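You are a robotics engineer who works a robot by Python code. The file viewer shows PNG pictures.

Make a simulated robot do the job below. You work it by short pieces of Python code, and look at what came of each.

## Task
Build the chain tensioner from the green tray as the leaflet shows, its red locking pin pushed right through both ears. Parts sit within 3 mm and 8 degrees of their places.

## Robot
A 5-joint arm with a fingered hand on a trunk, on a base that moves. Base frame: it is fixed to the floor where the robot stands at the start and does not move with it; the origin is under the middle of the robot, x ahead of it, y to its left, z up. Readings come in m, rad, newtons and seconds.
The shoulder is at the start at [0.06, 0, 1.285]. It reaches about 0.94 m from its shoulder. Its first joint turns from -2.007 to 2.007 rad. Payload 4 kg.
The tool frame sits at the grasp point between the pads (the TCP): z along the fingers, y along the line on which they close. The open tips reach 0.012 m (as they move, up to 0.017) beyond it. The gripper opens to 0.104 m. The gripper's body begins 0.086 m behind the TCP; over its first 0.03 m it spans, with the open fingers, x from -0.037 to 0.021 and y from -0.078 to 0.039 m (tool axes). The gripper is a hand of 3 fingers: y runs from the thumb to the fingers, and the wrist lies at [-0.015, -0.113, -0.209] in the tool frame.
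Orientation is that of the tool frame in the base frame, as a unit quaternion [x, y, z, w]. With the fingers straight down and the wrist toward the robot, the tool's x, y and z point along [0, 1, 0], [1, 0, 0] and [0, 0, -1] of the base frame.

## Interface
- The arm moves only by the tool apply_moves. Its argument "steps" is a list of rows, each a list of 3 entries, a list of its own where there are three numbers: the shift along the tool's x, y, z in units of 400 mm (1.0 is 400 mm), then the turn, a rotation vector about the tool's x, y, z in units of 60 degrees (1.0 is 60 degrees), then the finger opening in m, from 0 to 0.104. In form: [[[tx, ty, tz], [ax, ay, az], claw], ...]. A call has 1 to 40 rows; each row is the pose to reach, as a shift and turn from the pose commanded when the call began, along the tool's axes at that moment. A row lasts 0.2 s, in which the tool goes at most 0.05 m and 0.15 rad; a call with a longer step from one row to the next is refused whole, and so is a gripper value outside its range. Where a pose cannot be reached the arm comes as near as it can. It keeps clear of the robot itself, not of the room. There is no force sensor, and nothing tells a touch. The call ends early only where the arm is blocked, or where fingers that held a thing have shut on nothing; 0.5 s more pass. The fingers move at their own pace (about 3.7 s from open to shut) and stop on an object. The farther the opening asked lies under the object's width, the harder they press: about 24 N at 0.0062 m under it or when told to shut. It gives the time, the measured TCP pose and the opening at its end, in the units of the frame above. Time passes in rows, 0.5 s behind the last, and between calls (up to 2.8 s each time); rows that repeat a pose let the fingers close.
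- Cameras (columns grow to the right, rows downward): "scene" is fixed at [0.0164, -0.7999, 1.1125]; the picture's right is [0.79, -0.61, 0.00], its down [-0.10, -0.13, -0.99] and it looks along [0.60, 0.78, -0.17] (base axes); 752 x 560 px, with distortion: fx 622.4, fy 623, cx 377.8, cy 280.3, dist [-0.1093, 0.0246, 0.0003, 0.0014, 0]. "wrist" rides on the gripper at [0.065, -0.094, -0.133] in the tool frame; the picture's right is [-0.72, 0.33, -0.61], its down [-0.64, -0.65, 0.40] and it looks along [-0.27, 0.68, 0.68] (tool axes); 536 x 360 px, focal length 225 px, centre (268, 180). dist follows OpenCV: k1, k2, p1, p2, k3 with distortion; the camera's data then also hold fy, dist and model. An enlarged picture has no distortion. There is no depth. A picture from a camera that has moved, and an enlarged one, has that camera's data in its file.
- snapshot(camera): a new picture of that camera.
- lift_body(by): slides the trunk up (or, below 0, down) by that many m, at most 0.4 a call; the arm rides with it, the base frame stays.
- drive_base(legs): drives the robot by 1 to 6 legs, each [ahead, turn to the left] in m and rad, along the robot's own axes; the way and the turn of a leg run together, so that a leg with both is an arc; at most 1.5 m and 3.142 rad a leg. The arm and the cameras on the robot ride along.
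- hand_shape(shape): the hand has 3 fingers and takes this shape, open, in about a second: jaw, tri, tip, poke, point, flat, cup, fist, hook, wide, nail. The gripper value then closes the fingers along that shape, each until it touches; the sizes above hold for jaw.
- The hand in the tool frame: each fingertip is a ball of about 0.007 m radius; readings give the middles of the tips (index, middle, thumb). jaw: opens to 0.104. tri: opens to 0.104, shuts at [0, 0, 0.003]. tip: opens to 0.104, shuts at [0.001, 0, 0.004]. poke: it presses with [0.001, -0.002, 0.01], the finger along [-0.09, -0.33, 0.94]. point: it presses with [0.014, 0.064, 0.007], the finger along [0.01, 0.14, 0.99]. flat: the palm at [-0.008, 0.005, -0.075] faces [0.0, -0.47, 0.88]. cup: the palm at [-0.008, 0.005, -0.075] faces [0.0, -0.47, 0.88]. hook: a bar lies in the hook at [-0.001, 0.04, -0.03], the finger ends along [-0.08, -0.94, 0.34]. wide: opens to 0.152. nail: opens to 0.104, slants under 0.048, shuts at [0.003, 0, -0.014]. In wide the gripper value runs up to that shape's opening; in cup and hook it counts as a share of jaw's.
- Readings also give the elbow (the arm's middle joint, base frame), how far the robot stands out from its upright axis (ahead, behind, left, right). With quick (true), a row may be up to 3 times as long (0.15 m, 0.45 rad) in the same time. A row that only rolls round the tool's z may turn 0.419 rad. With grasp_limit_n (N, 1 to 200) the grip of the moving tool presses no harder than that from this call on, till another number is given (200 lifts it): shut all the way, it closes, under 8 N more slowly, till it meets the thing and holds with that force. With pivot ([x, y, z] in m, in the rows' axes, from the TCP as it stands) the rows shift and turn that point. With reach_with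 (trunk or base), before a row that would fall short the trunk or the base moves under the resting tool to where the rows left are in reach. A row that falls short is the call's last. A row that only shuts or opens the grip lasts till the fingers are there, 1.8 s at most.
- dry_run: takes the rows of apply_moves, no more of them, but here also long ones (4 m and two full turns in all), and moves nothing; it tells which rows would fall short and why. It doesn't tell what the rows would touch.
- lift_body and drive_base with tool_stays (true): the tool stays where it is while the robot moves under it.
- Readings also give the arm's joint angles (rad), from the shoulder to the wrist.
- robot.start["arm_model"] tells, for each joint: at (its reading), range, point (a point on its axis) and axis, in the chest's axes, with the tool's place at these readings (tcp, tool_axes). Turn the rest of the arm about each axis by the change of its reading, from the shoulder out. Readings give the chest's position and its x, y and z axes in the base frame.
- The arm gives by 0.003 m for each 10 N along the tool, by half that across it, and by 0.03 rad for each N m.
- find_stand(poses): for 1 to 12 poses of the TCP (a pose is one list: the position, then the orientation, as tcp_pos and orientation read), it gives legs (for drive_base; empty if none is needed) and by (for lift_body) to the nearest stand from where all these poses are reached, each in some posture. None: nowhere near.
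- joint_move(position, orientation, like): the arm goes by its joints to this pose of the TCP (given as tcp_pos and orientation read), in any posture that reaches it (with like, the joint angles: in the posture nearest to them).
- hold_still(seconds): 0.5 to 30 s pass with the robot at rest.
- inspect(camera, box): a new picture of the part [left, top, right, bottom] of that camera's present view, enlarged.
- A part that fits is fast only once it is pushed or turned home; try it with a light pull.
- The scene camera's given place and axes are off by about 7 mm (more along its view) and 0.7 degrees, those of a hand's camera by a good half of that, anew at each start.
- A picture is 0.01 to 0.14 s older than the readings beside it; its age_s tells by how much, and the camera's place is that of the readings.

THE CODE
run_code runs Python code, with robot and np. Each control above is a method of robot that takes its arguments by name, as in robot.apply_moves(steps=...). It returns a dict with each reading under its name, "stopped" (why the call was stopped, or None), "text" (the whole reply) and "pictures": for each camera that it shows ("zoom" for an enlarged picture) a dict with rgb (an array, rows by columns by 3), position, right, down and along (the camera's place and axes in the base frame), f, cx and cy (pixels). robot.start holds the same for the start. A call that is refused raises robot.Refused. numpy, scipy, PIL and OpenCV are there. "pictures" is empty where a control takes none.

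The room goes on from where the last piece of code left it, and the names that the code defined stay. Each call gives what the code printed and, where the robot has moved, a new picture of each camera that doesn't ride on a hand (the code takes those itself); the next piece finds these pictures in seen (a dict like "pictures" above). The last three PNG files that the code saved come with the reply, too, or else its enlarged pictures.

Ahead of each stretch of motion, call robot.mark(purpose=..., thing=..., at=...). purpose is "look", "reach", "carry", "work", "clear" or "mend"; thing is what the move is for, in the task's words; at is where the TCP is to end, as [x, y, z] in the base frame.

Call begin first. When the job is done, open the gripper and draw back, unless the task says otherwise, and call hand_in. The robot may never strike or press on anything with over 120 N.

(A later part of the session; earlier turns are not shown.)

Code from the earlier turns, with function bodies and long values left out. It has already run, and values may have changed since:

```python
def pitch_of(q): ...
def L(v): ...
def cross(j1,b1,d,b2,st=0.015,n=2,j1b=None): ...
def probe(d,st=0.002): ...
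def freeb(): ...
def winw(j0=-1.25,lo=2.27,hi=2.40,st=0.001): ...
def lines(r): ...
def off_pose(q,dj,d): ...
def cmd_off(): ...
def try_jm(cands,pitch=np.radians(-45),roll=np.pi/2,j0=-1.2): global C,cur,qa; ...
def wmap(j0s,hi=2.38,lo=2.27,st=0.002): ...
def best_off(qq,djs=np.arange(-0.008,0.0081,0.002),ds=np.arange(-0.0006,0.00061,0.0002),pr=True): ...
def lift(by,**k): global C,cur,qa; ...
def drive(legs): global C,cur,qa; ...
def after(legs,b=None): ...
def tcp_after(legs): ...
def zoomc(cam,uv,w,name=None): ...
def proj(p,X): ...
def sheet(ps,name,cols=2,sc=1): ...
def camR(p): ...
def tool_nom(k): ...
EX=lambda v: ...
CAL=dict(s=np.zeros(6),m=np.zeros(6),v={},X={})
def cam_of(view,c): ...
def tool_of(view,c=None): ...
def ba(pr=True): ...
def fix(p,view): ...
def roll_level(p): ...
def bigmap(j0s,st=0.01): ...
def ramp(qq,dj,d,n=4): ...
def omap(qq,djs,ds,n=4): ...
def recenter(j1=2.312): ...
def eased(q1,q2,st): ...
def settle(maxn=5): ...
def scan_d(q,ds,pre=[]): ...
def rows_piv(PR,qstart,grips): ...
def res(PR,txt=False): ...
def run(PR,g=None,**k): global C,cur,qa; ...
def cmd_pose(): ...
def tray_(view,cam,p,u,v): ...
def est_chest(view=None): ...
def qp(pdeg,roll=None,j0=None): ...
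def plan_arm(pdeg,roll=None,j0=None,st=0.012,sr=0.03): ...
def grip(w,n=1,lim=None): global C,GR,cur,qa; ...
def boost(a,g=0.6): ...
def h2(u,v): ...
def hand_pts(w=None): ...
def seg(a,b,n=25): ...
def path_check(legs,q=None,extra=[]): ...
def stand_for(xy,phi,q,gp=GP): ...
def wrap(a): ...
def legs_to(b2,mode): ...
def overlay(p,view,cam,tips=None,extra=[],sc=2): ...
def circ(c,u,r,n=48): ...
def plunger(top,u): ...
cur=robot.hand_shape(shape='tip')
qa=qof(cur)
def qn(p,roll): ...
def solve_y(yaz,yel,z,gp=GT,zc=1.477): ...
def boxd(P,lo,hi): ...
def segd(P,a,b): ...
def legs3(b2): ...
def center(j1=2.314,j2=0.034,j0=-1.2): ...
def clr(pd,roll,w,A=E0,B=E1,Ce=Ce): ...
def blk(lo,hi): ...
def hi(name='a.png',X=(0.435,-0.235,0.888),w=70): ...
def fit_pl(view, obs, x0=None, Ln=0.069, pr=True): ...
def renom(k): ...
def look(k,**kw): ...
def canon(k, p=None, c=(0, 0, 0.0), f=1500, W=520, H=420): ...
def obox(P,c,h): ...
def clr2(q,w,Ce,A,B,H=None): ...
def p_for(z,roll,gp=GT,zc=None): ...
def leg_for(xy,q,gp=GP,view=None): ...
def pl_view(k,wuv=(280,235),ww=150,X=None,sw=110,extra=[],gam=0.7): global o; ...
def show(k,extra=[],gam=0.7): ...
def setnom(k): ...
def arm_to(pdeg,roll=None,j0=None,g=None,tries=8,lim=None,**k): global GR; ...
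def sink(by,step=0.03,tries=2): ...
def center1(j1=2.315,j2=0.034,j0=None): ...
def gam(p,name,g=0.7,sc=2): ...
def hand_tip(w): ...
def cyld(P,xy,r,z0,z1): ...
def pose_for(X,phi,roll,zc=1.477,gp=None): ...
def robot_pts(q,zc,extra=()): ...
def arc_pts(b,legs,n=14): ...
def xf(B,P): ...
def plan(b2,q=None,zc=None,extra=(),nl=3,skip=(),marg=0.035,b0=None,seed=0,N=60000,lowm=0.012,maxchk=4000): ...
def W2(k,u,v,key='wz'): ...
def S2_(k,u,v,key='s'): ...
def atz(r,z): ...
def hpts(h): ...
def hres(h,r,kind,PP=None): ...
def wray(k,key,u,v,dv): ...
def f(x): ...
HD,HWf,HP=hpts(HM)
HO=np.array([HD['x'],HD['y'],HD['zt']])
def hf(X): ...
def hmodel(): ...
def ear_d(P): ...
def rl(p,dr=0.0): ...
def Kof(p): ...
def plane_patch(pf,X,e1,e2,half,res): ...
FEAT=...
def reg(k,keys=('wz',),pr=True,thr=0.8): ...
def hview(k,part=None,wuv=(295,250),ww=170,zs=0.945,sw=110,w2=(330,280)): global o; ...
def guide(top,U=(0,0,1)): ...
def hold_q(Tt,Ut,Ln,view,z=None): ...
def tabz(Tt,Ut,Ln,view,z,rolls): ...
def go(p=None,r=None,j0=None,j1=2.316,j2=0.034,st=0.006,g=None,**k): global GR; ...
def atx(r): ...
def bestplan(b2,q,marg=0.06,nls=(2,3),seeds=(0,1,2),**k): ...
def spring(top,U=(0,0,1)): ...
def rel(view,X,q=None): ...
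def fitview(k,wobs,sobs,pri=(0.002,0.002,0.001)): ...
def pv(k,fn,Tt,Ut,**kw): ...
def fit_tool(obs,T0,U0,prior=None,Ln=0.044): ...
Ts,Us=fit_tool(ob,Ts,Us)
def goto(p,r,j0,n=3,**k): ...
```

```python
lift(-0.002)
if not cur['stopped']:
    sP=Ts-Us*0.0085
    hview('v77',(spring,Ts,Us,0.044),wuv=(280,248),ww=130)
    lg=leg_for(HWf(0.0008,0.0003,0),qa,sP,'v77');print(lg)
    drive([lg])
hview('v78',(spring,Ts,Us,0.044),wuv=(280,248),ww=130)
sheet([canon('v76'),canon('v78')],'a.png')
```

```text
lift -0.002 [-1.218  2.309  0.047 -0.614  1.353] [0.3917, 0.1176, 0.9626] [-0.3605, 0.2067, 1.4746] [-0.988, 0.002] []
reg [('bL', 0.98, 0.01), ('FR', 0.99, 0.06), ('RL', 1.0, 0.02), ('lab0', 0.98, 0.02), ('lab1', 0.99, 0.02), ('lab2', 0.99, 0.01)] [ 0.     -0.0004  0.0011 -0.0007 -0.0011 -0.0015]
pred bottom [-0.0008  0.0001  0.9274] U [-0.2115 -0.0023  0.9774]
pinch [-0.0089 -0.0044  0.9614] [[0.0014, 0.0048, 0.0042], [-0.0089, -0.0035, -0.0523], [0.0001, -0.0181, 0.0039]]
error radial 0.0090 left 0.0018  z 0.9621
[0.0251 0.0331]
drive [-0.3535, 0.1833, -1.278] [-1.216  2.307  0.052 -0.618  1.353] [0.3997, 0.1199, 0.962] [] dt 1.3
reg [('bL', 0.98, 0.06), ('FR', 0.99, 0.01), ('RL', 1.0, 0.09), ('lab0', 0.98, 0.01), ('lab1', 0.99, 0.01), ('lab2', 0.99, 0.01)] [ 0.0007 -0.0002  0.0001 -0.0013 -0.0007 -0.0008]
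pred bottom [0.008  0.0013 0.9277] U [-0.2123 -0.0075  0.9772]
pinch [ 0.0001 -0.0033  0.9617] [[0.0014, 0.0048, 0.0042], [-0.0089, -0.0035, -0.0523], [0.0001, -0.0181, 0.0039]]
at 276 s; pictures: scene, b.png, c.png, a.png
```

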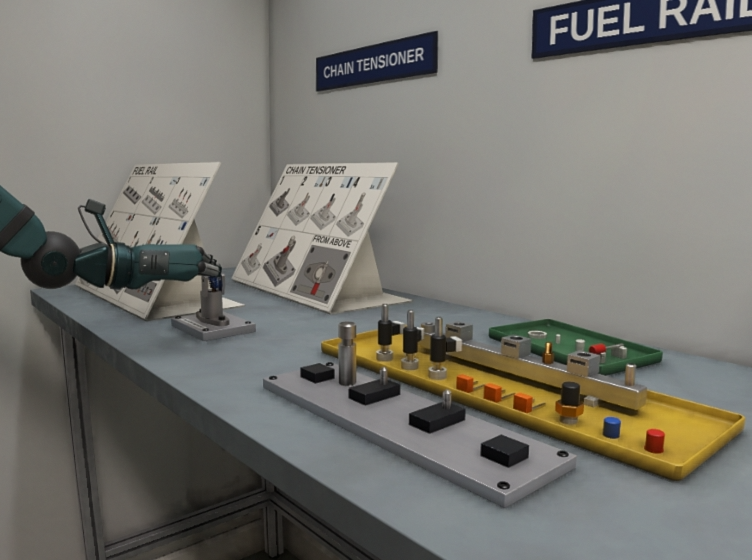

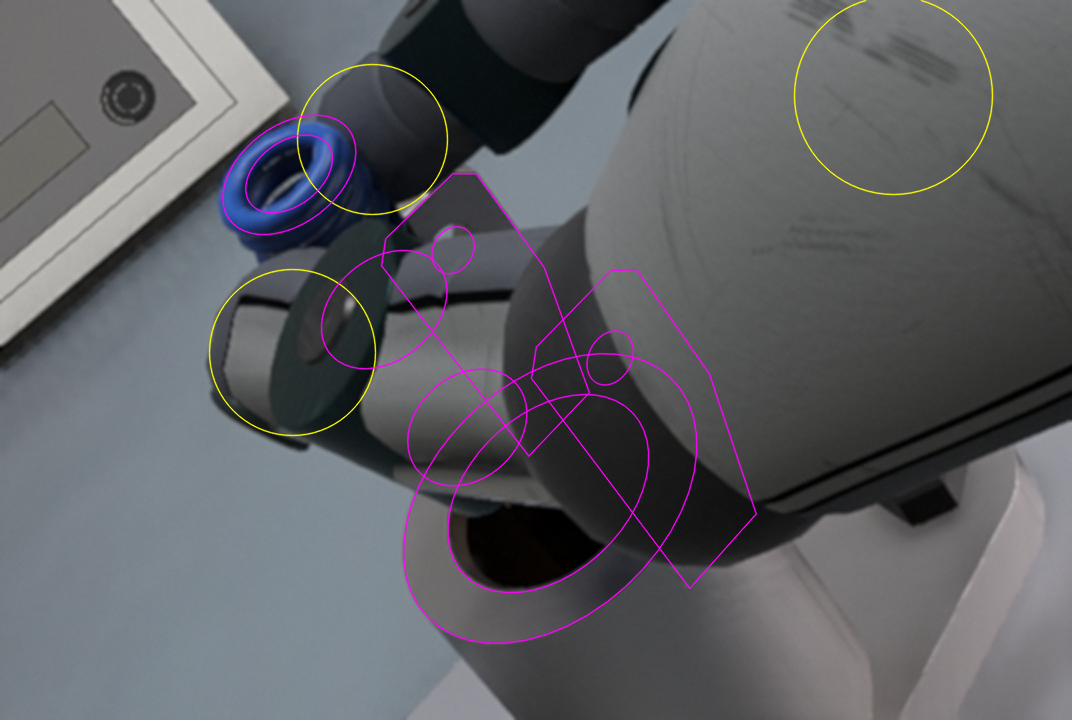

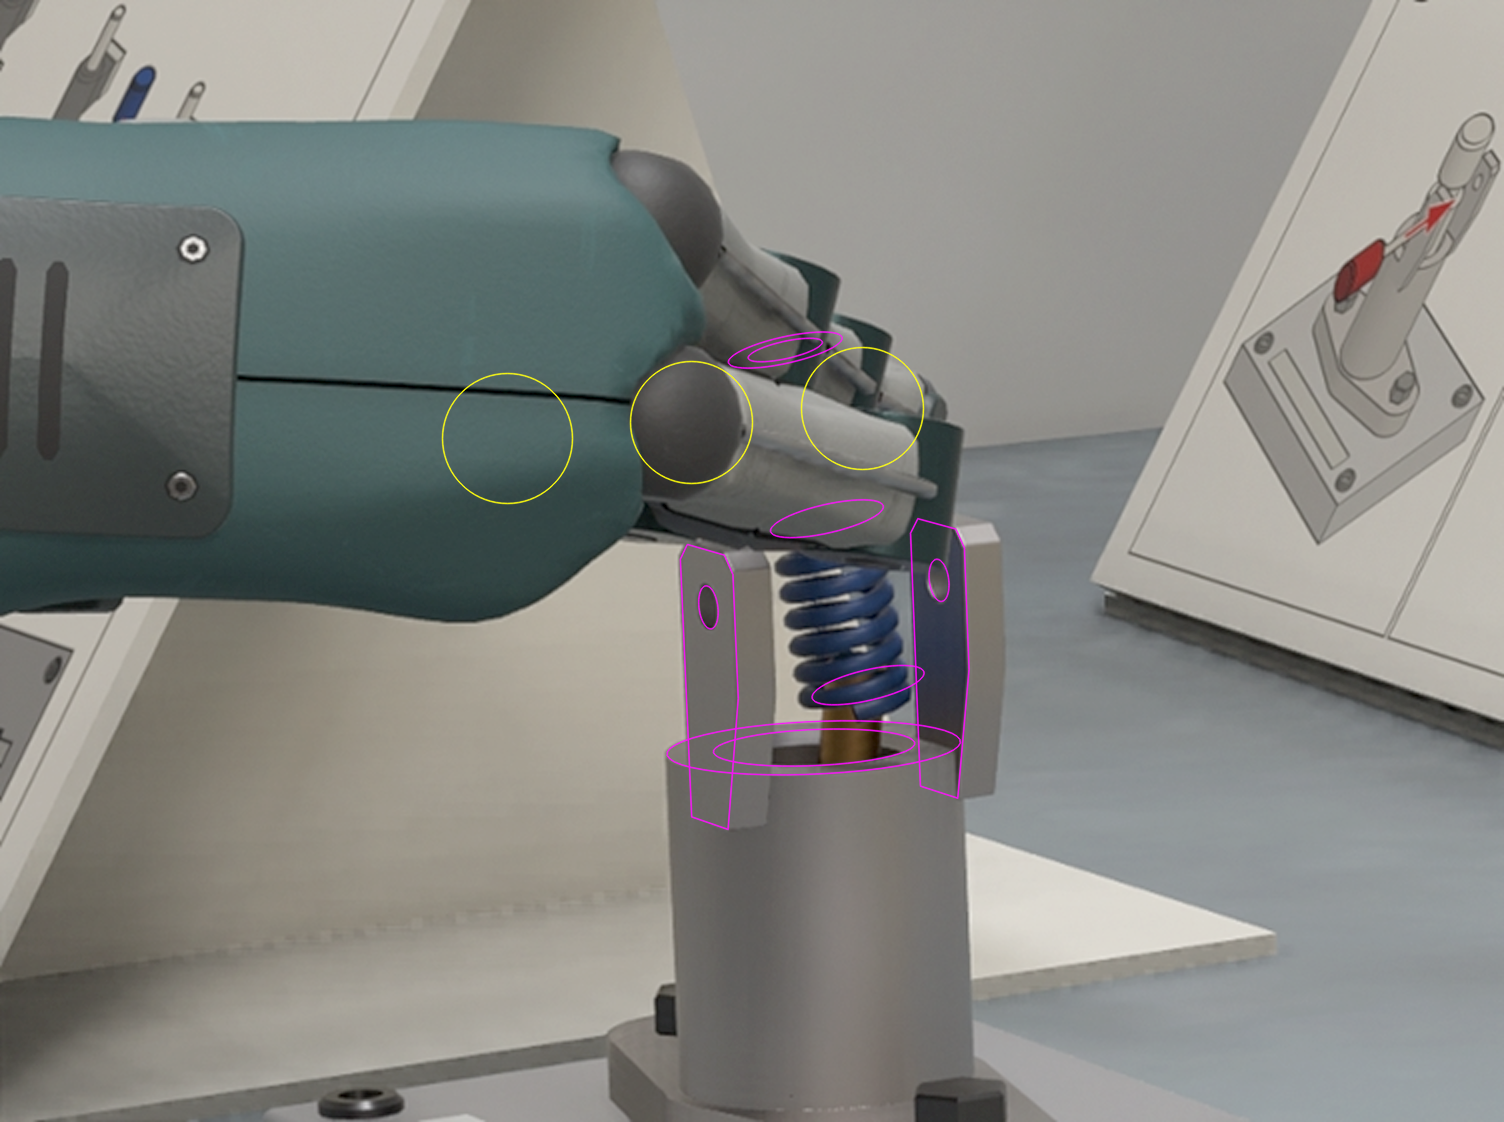

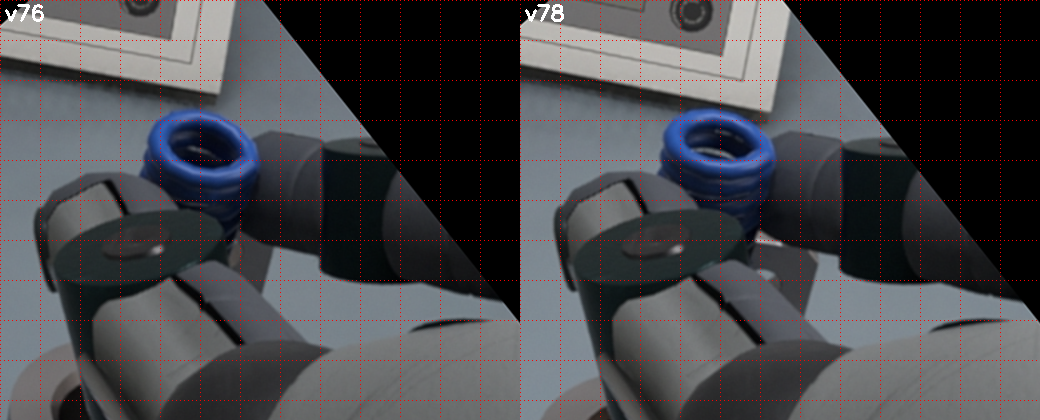

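```python
go(10.9,1.375,j1=2.3185,j2=0.034,st=0.004)
hview('v79',(spring,Ts,Us,0.044),wuv=(280,248),ww=130)
sheet([canon('v78'),canon('v79')],'a.png')
```

```text
[-1.218  2.314  0.045 -0.6    1.374] pitch 10.8 [0.3988, 0.1197, 0.9576] 0.0006 []
reg [('bL', 0.98, 0.07), ('FR', 0.99, 0.01), ('RL', 1.0, 0.06), ('lab0', 0.99, 0.01), ('lab1', 0.99, 0.01), ('lab2', 0.99, 0.02)] [ 0.0005 -0.0008  0.0012 -0.0006 -0.0011 -0.001 ]
pred bottom [0.0059 0.0024 0.9234] U [-0.1975 -0.031   0.9798]
pinch [-0.0015 -0.0031  0.9574] [[0.0014, 0.0048, 0.0042], [-0.0089, -0.0035, -0.0523], [0.0001, -0.0181, 0.0039]]
at 277 s; pictures: scene, b.png, c.png, a.png
```

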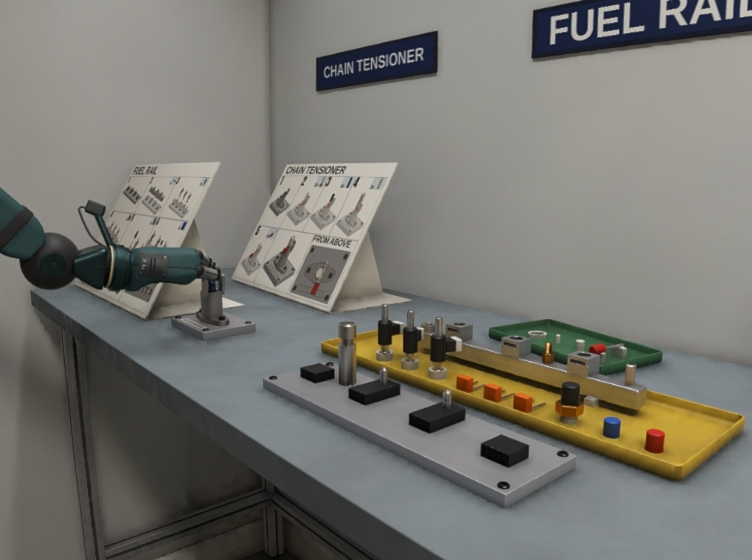

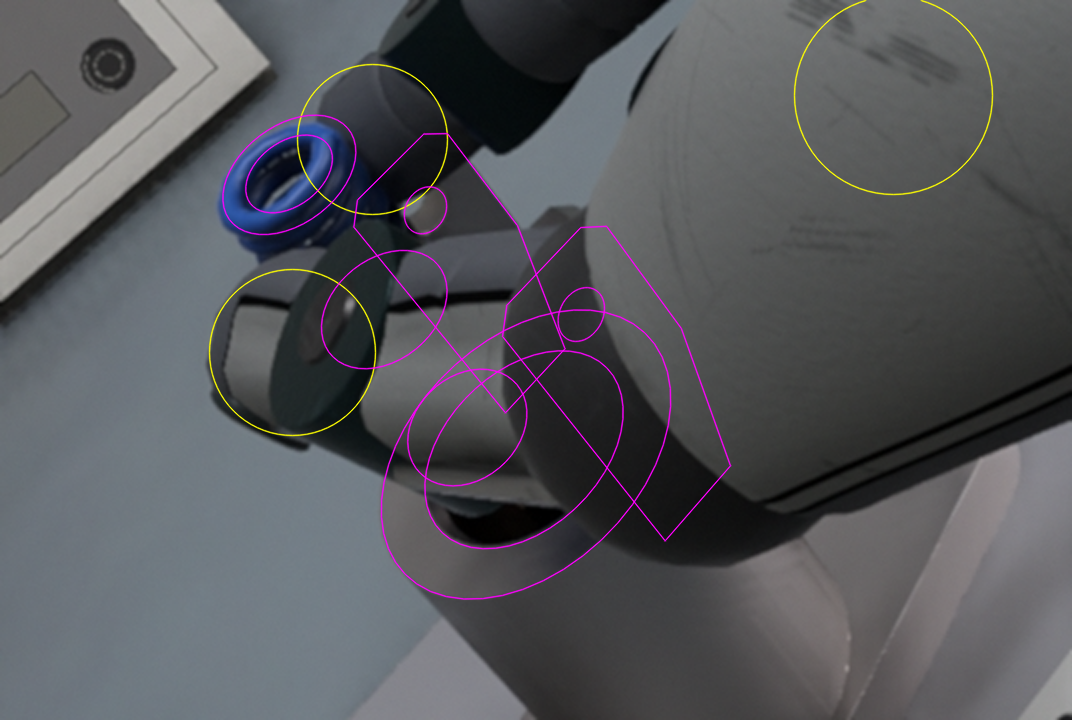

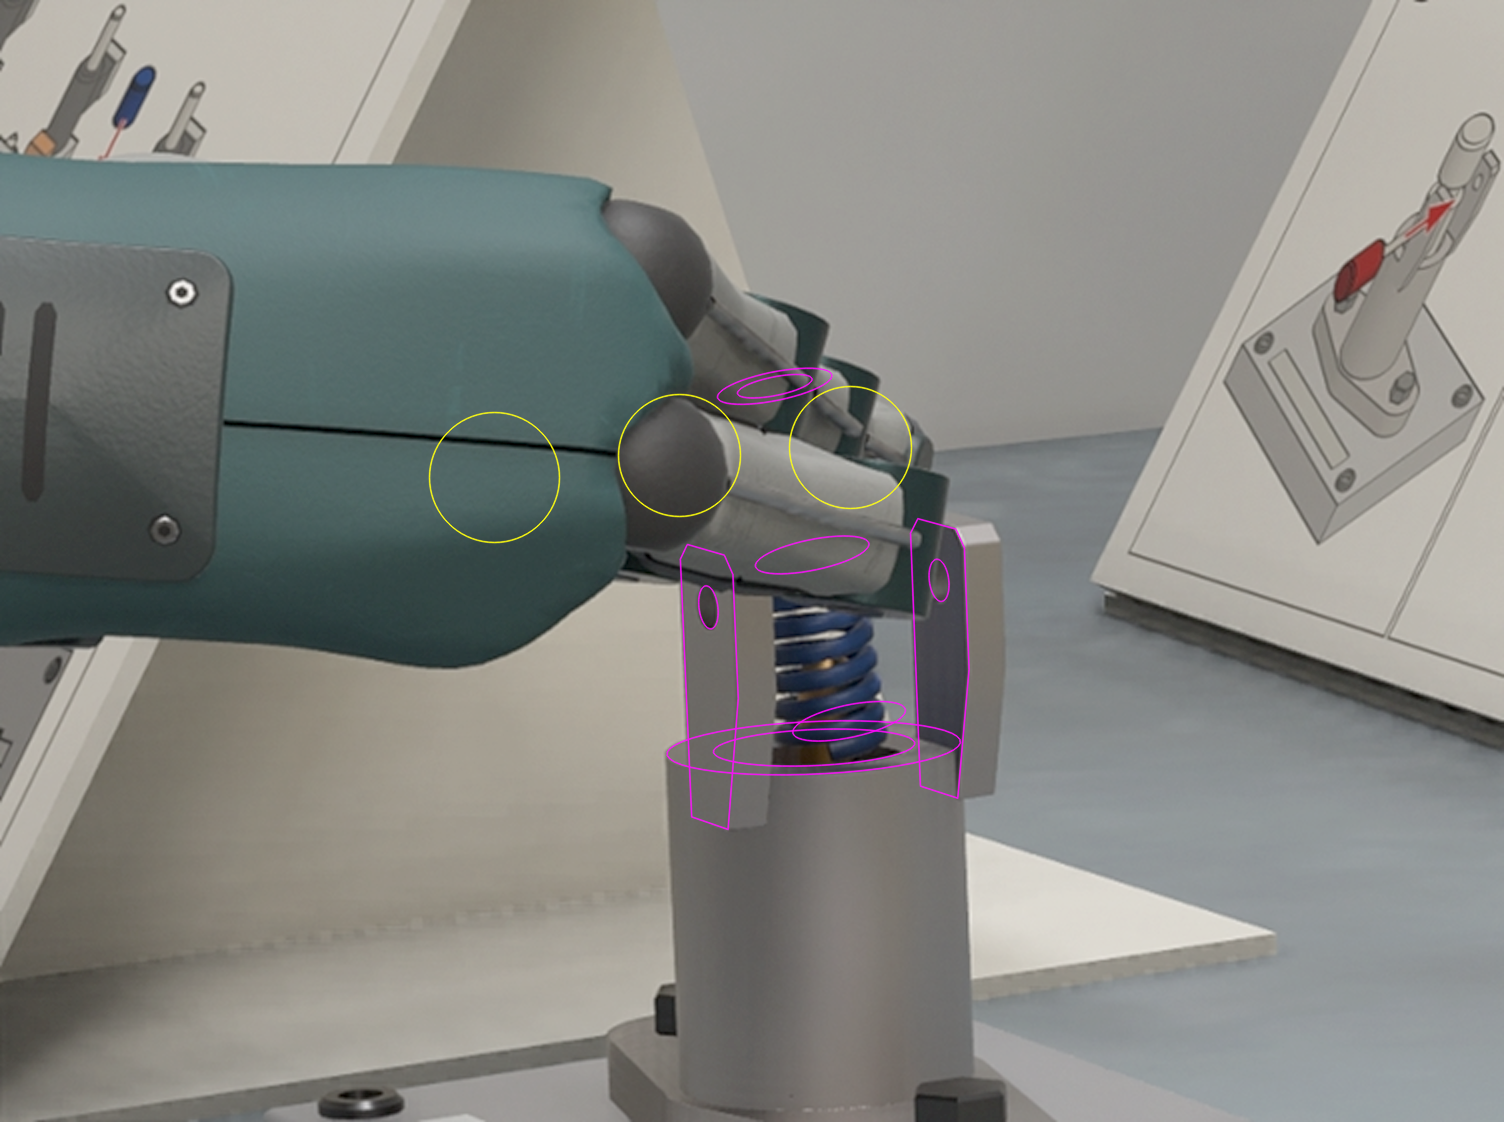

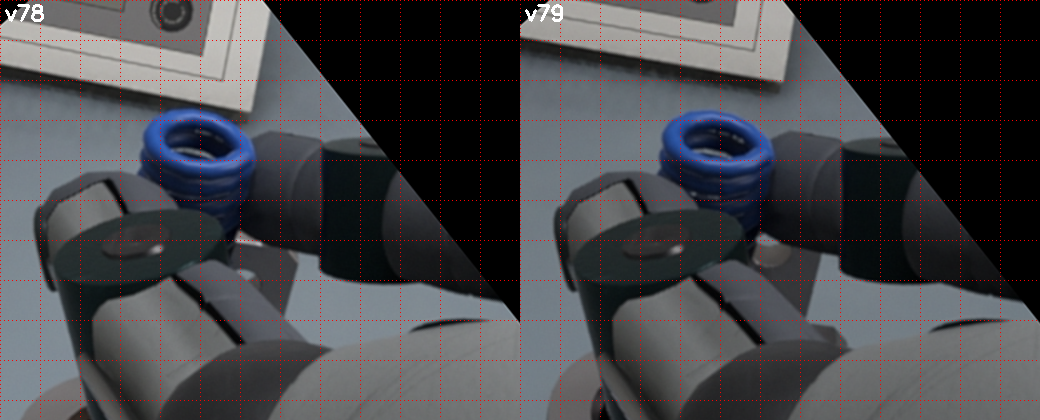

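```python
go(11.5,1.375,j1=2.3185,j2=0.034,st=0.004)
if not cur['stopped'] or 'body' in cur['text']:
    robot.mark(purpose='clear',thing='blue spring',at=[0.398,0.12,0.99])
    grip(0.023)
hview('v80',None,wuv=(280,248),ww=130)
```

```text
[-1.218  2.314  0.044 -0.585  1.372] pitch 11.6 [0.3983, 0.1187, 0.9546] 0.0006 []
grip 0.0254 [[0.0002, 0.0188, 0.0048], [-0.0086, -0.0042, -0.0478], [0.0002, -0.0209, 0.0026]] [-1.218  2.313  0.044 -0.586  1.372] [0.398, 0.1188, 0.9546] [] 279.7
reg [('bL', 0.98, 0.04), ('FR', 0.99, 0.08), ('RL', 1.0, 0.03), ('lab0', 0.99, 0.01), ('lab1', 0.99, 0.02), ('lab2', 0.97, 0.03)] [-0.0001 -0.0012  0.0005 -0.0006 -0.001  -0.0021]
pinch [-0.0021 -0.0038  0.9544] [[0.0002, 0.0188, 0.0048], [-0.0086, -0.0042, -0.0478], [0.0002, -0.0209, 0.0026]]
at 280 s; pictures: scene, a.png, b.png, c.png
```

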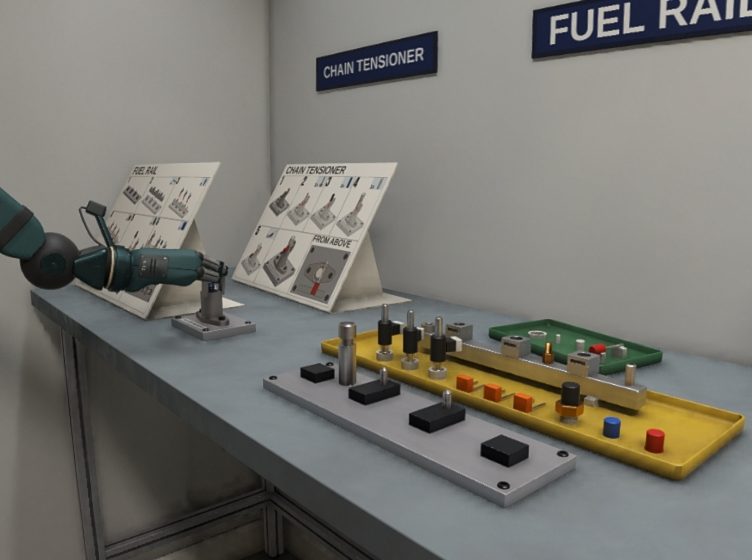

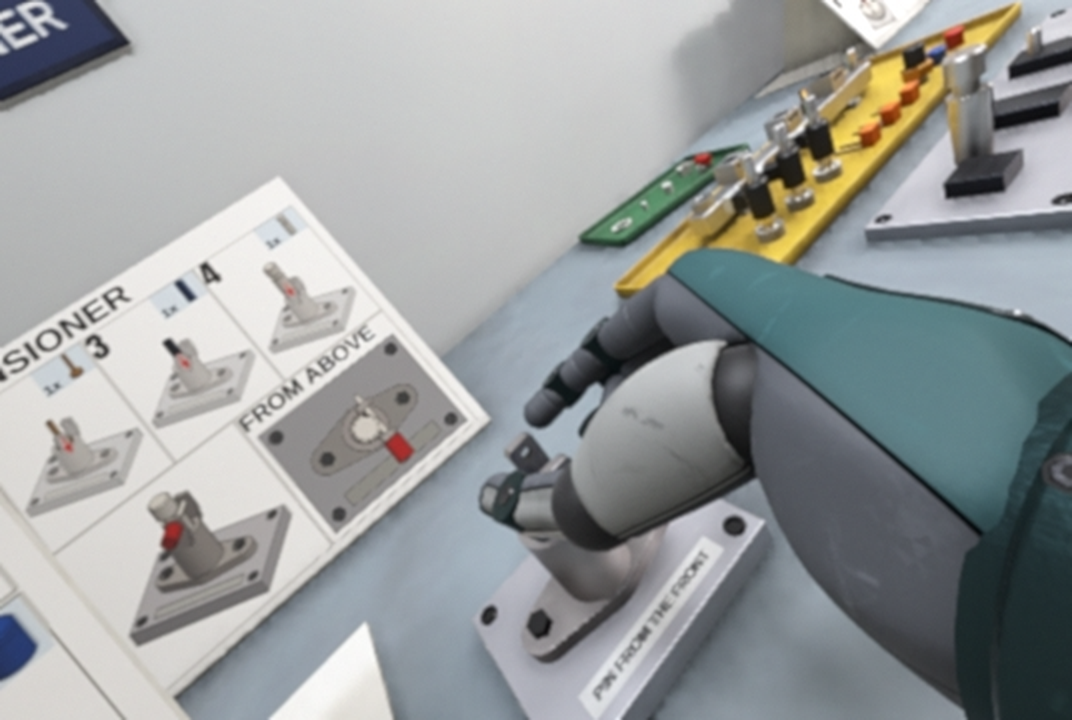

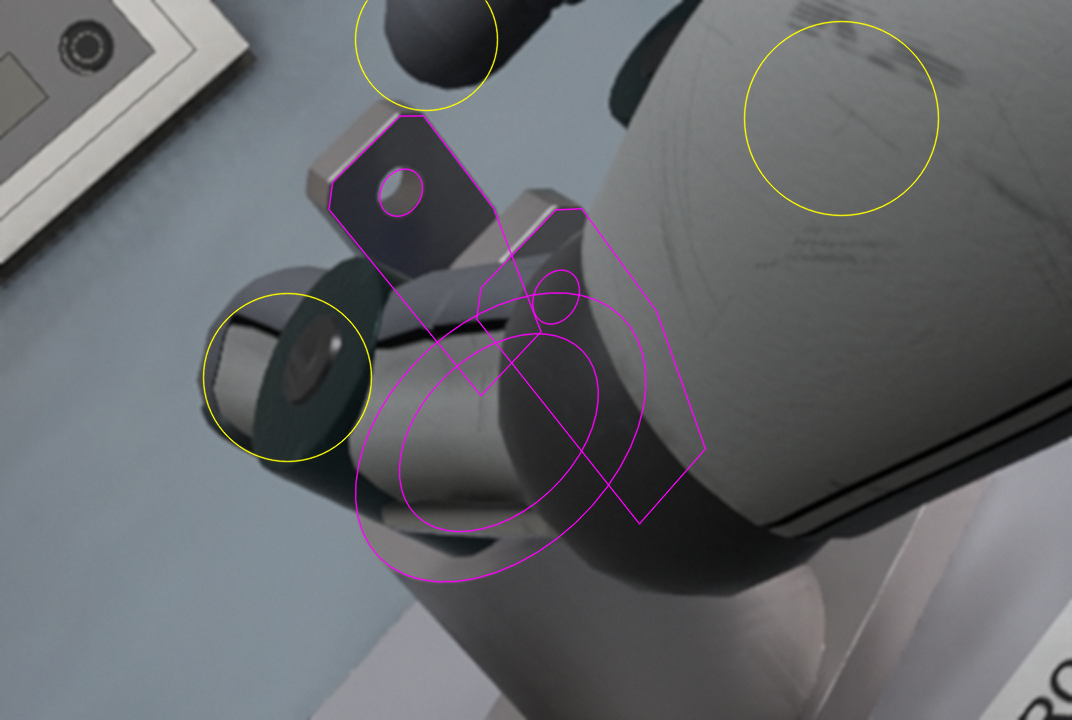

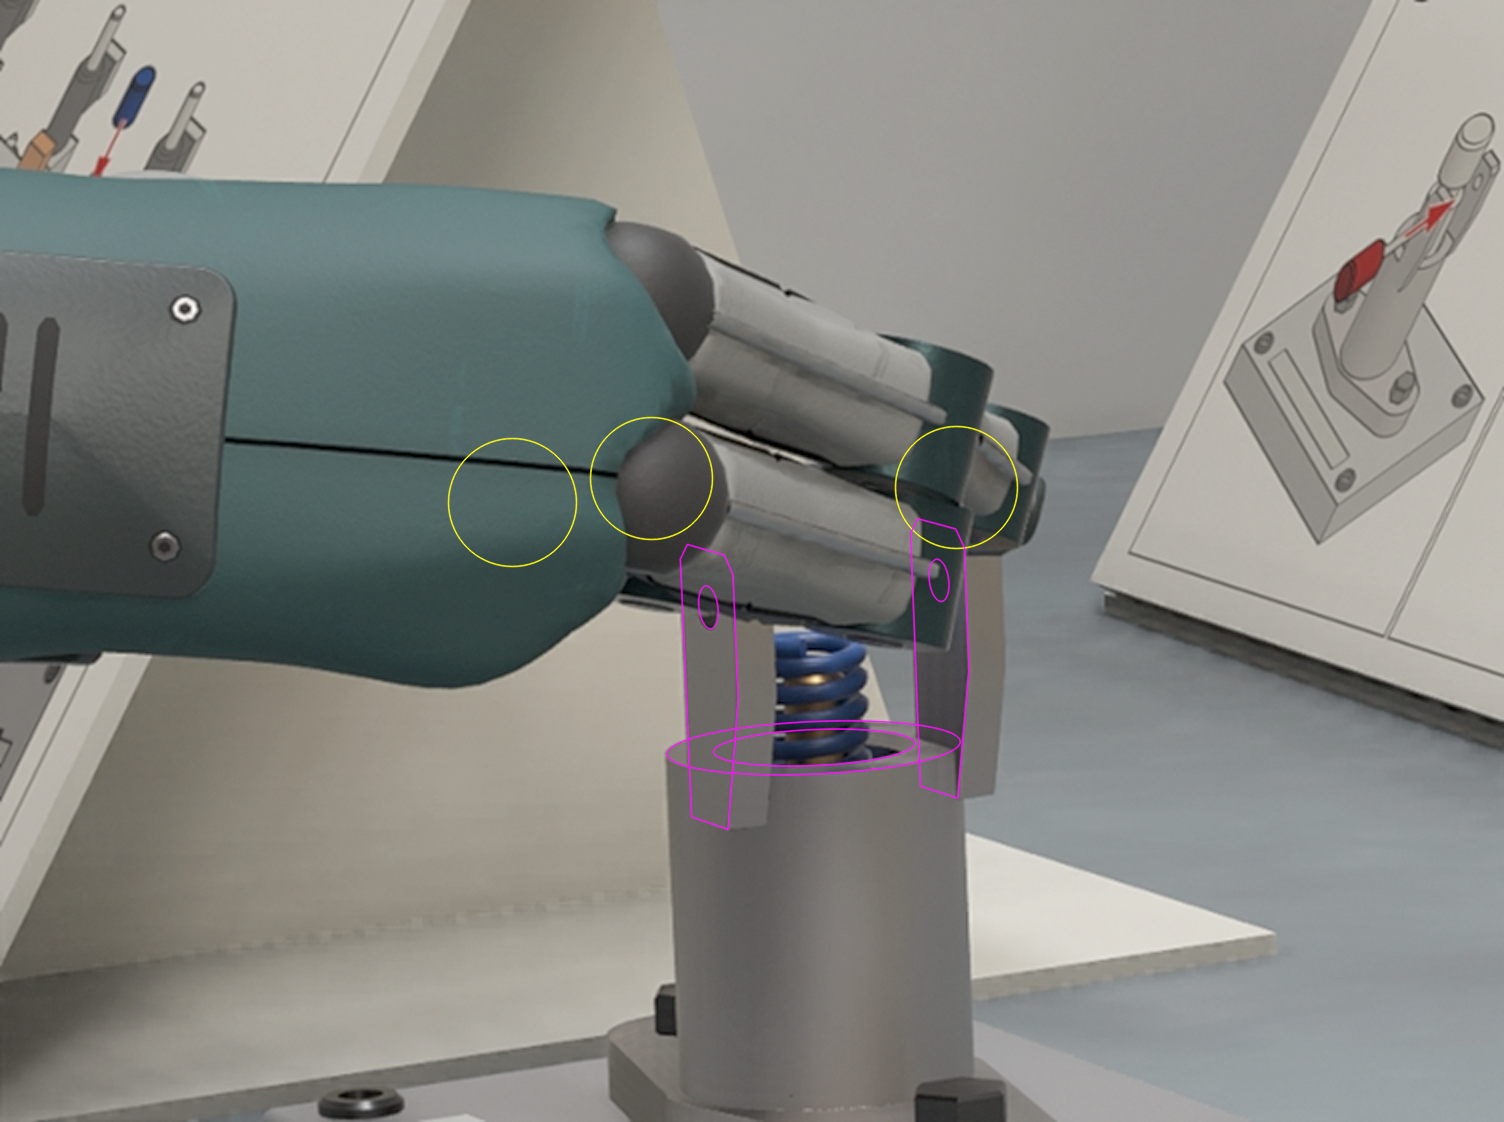

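```python
ok=arm_to(8.0,1.42,j0=-1.213)
if ok:ok=arm_to(2.0,1.54,j0=-1.212,g=0.045)
hview('v81',None,wuv=(300,280),ww=130,zs=0.93)
show('v81',spring([HO[0],HO[1],0.9345])[:2])
PLT=np.array([0.4115,-0.240,0.9426]);Xp=PLT-[0,0,0.009];GPp=np.array([0.0005,-0.0025,0.0040])
qpk=qp(-1.0,1.575)
lg=leg_for(Xp,qpk,GPp,'v81');print(lg,np.degrees(after([lg])[2]-qa[0]));path_check([lg])
```

```text
rows 6 ok dj -0.003..0.003 bad 0 want -0.0041 use 0.0000 d -0.00031
[-1.213  2.314  0.04  -0.642  1.422] pitch 8.1 [0.4004, 0.1149, 0.9709] 0.0236 []
  rows 9 ok dj -0.003..0.004 bad 0 want -0.0031 use 0.0000 d -0.00019
[-1.211  2.314  0.042 -0.749  1.543] pitch 2.1 [0.4009, 0.1124, 0.9991] 0.0422 []
reg [('bR', 0.96, 0.8), ('rim', 0.81, 0.25), ('bR', 0.98, 0.8), ('rim', 0.81, 0.36), ('lab0', 0.98, 0.1), ('lab1', 0.97, 0.61)] [ 0.0032 -0.0018 -0.0039  0.0005 -0.0021 -0.0017]
pinch [ 0.0037 -0.0117  0.9954] [[-0.0008, 0.03, 0.0042], [-0.0085, -0.004, -0.0477], [-0.0007, -0.0302, 0.0031]]
error radial 0.0305 left -0.3534  z 1.0098
[ 0.2019 -0.2105] -16.012697005910283
{'leafFR': 0.107, 'leafCT': 0.233, 'inj': 0.097, 'rail': 0.179, 'housing': 0.041, 'wall': 0.444, 'plunger': 0.038, 'cam': 0.5, 'right': 0.306, 'lwall': 0.545} base-wall 0.109 column-edge 0.491 end [-0.3163 -0.0148 -1.4905]
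at 283 s; pictures: scene, a.png, b.png, c.png
```

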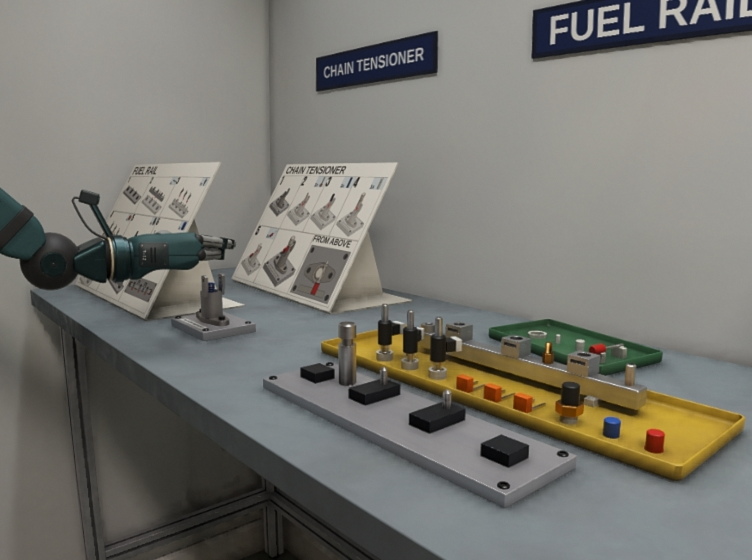

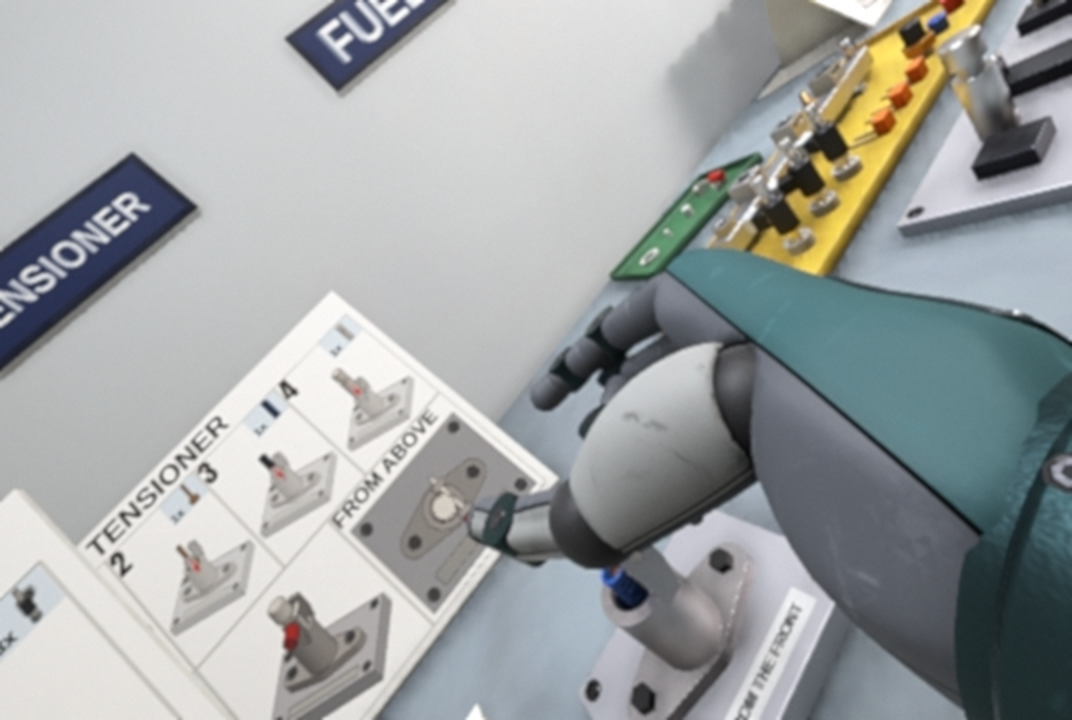

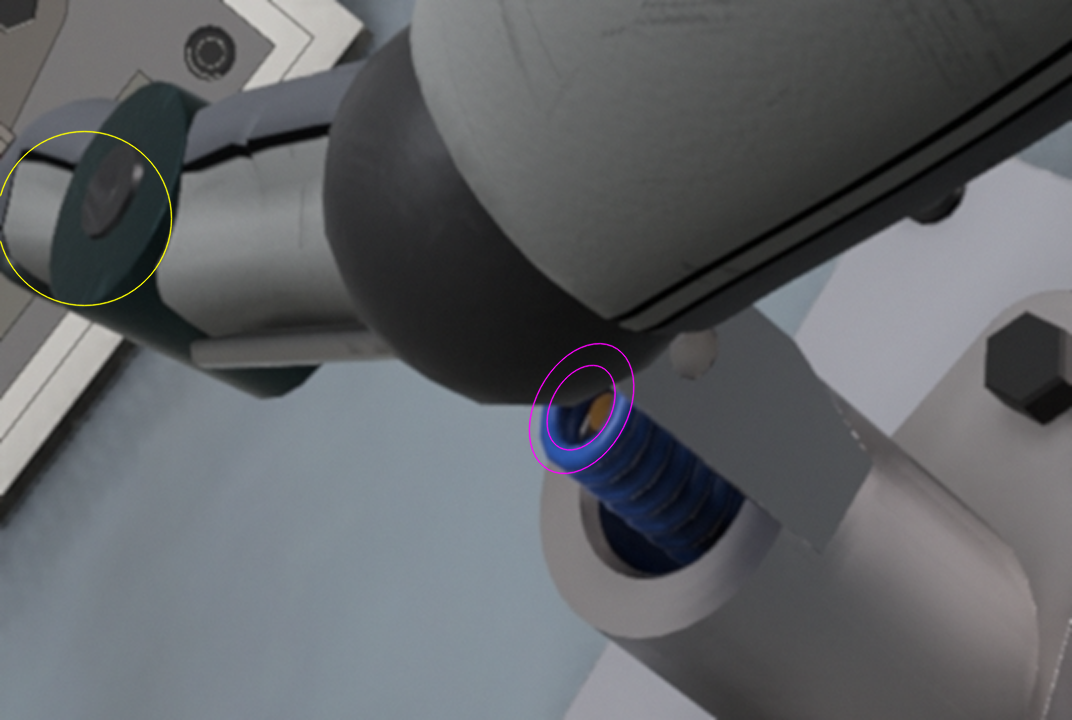

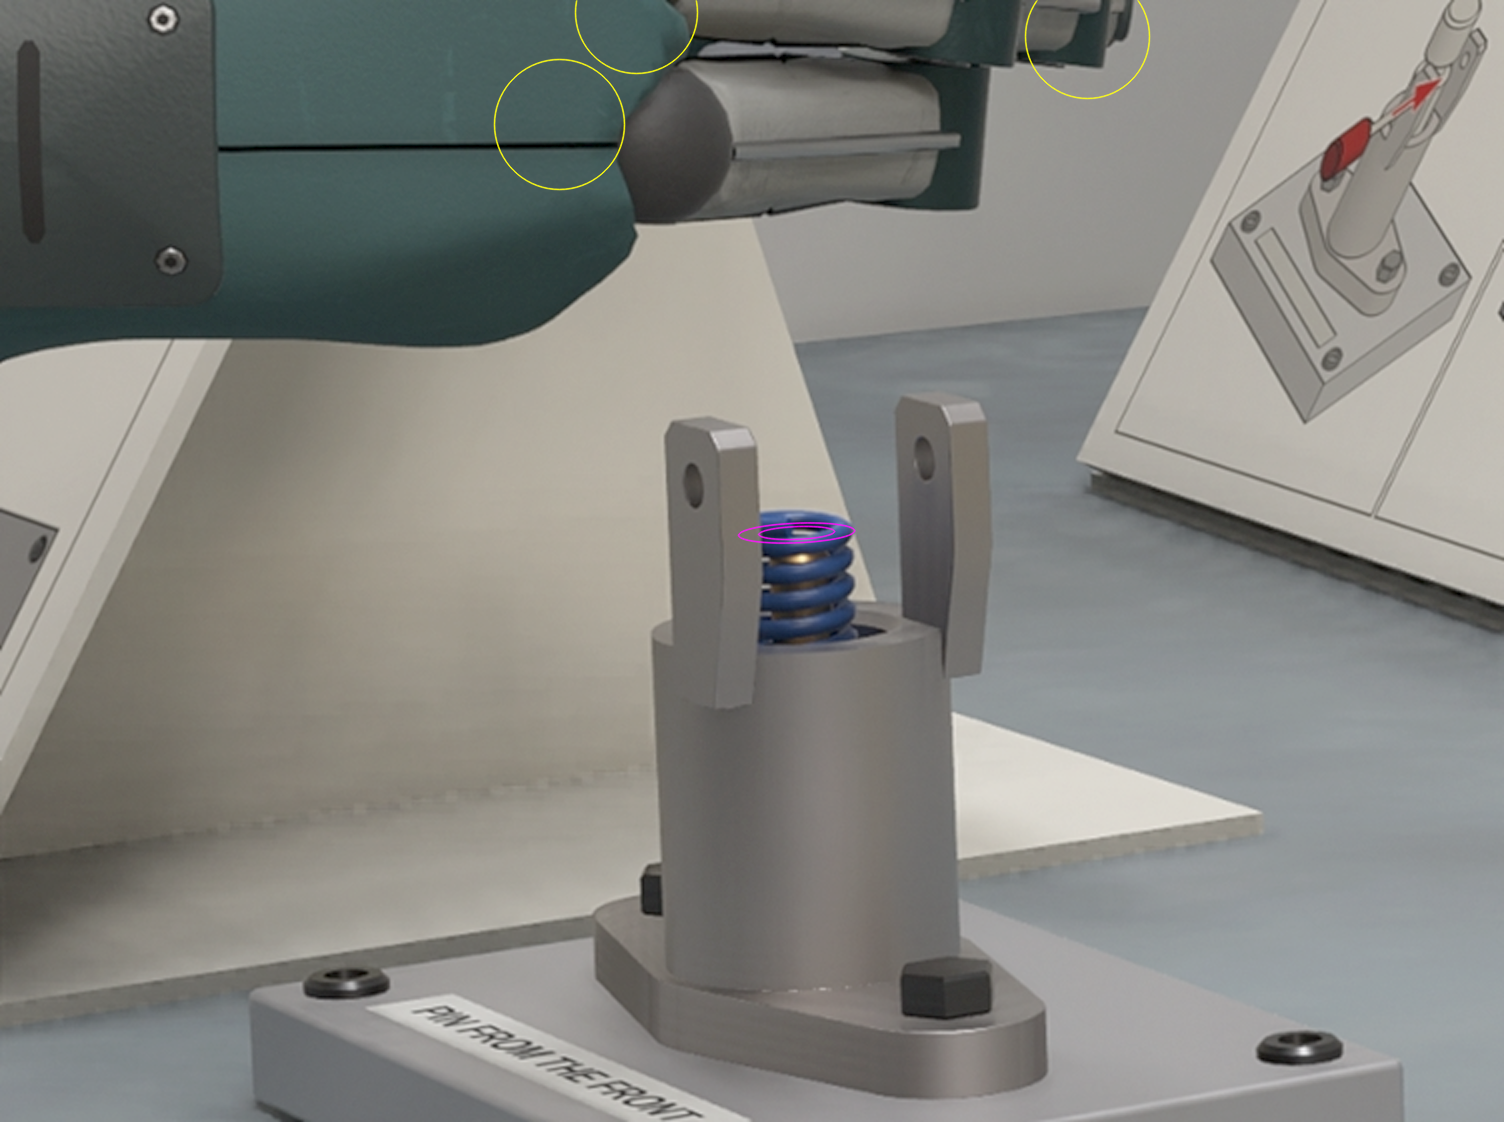

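```python
FEAT.pop('rim');CAL['v']['v81']=CAL['v']['v80'].copy()
robot.mark(purpose='reach',thing='steel plunger',at=L(Xp))
lg=leg_for(Xp,qpk,GPp,'v81');drive([lg])
if not cur['stopped']:ok=arm_to(-0.7,1.57,j0=-1.212)
if ok:print(sink(-0.05,step=0.025))
pl_view('v82',wuv=(290,250),ww=170,X=PLT,sw=150,extra=plunger(PLT,np.array([0,0,1.])))
```

```text
error radial 0.0339 left -0.3537  z 1.0142
drive [-0.3143, -0.0163, -1.483] [-1.211  2.314  0.04  -0.747  1.543] [0.4106, -0.2421, 0.9991] [] dt 2.0
  rows 5 ok dj -0.003..0.005 bad 0 want -0.0031 use 0.0000 d -0.00019
[-1.213  2.307  0.052 -0.803  1.571] pitch -0.8 [0.41, -0.2409, 1.0126] 0.0423 []
lift -0.025 [-1.213  2.306  0.056 -0.805  1.571] [0.4102, -0.2411, 1.0123] [-0.3156, -0.0188, 1.4745] [-0.989, 0.001] ["stopped: the arm was blocked (arm near the robot's body); the commanded pose is now the measured one"]
[-1.213  2.311  0.042 -0.796  1.571] pitch -0.8 [0.4104, -0.2411, 1.0131] 0.0423 []
lift -0.017 [-1.213  2.314  0.037 -0.794  1.571] [0.4104, -0.2414, 0.9978] [-0.3152, -0.0189, 1.4576] [-0.972, 0.018] []
lift -0.017 [-1.213  2.313  0.04  -0.796  1.571] [0.4105, -0.2415, 0.9805] [-0.3156, -0.0191, 1.4411] [-0.955, 0.035] []
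lift -0.017 [-1.213  2.313  0.04  -0.796  1.571] [0.4112, -0.2415, 0.9637] [-0.3146, -0.0198, 1.426] [-0.938, 0.052] []
True
idx [-0.0008, 0.03, 0.0042] [ 0.4253 -0.2675  0.9635]
mid [-0.0085, -0.004, -0.0477] [ 0.3647 -0.255   0.9548]
thumb [-0.0007, -0.0302, 0.0031] [ 0.4022 -0.2119  0.9631]
at 291 s; pictures: scene, a.png, b.png, c.png
```

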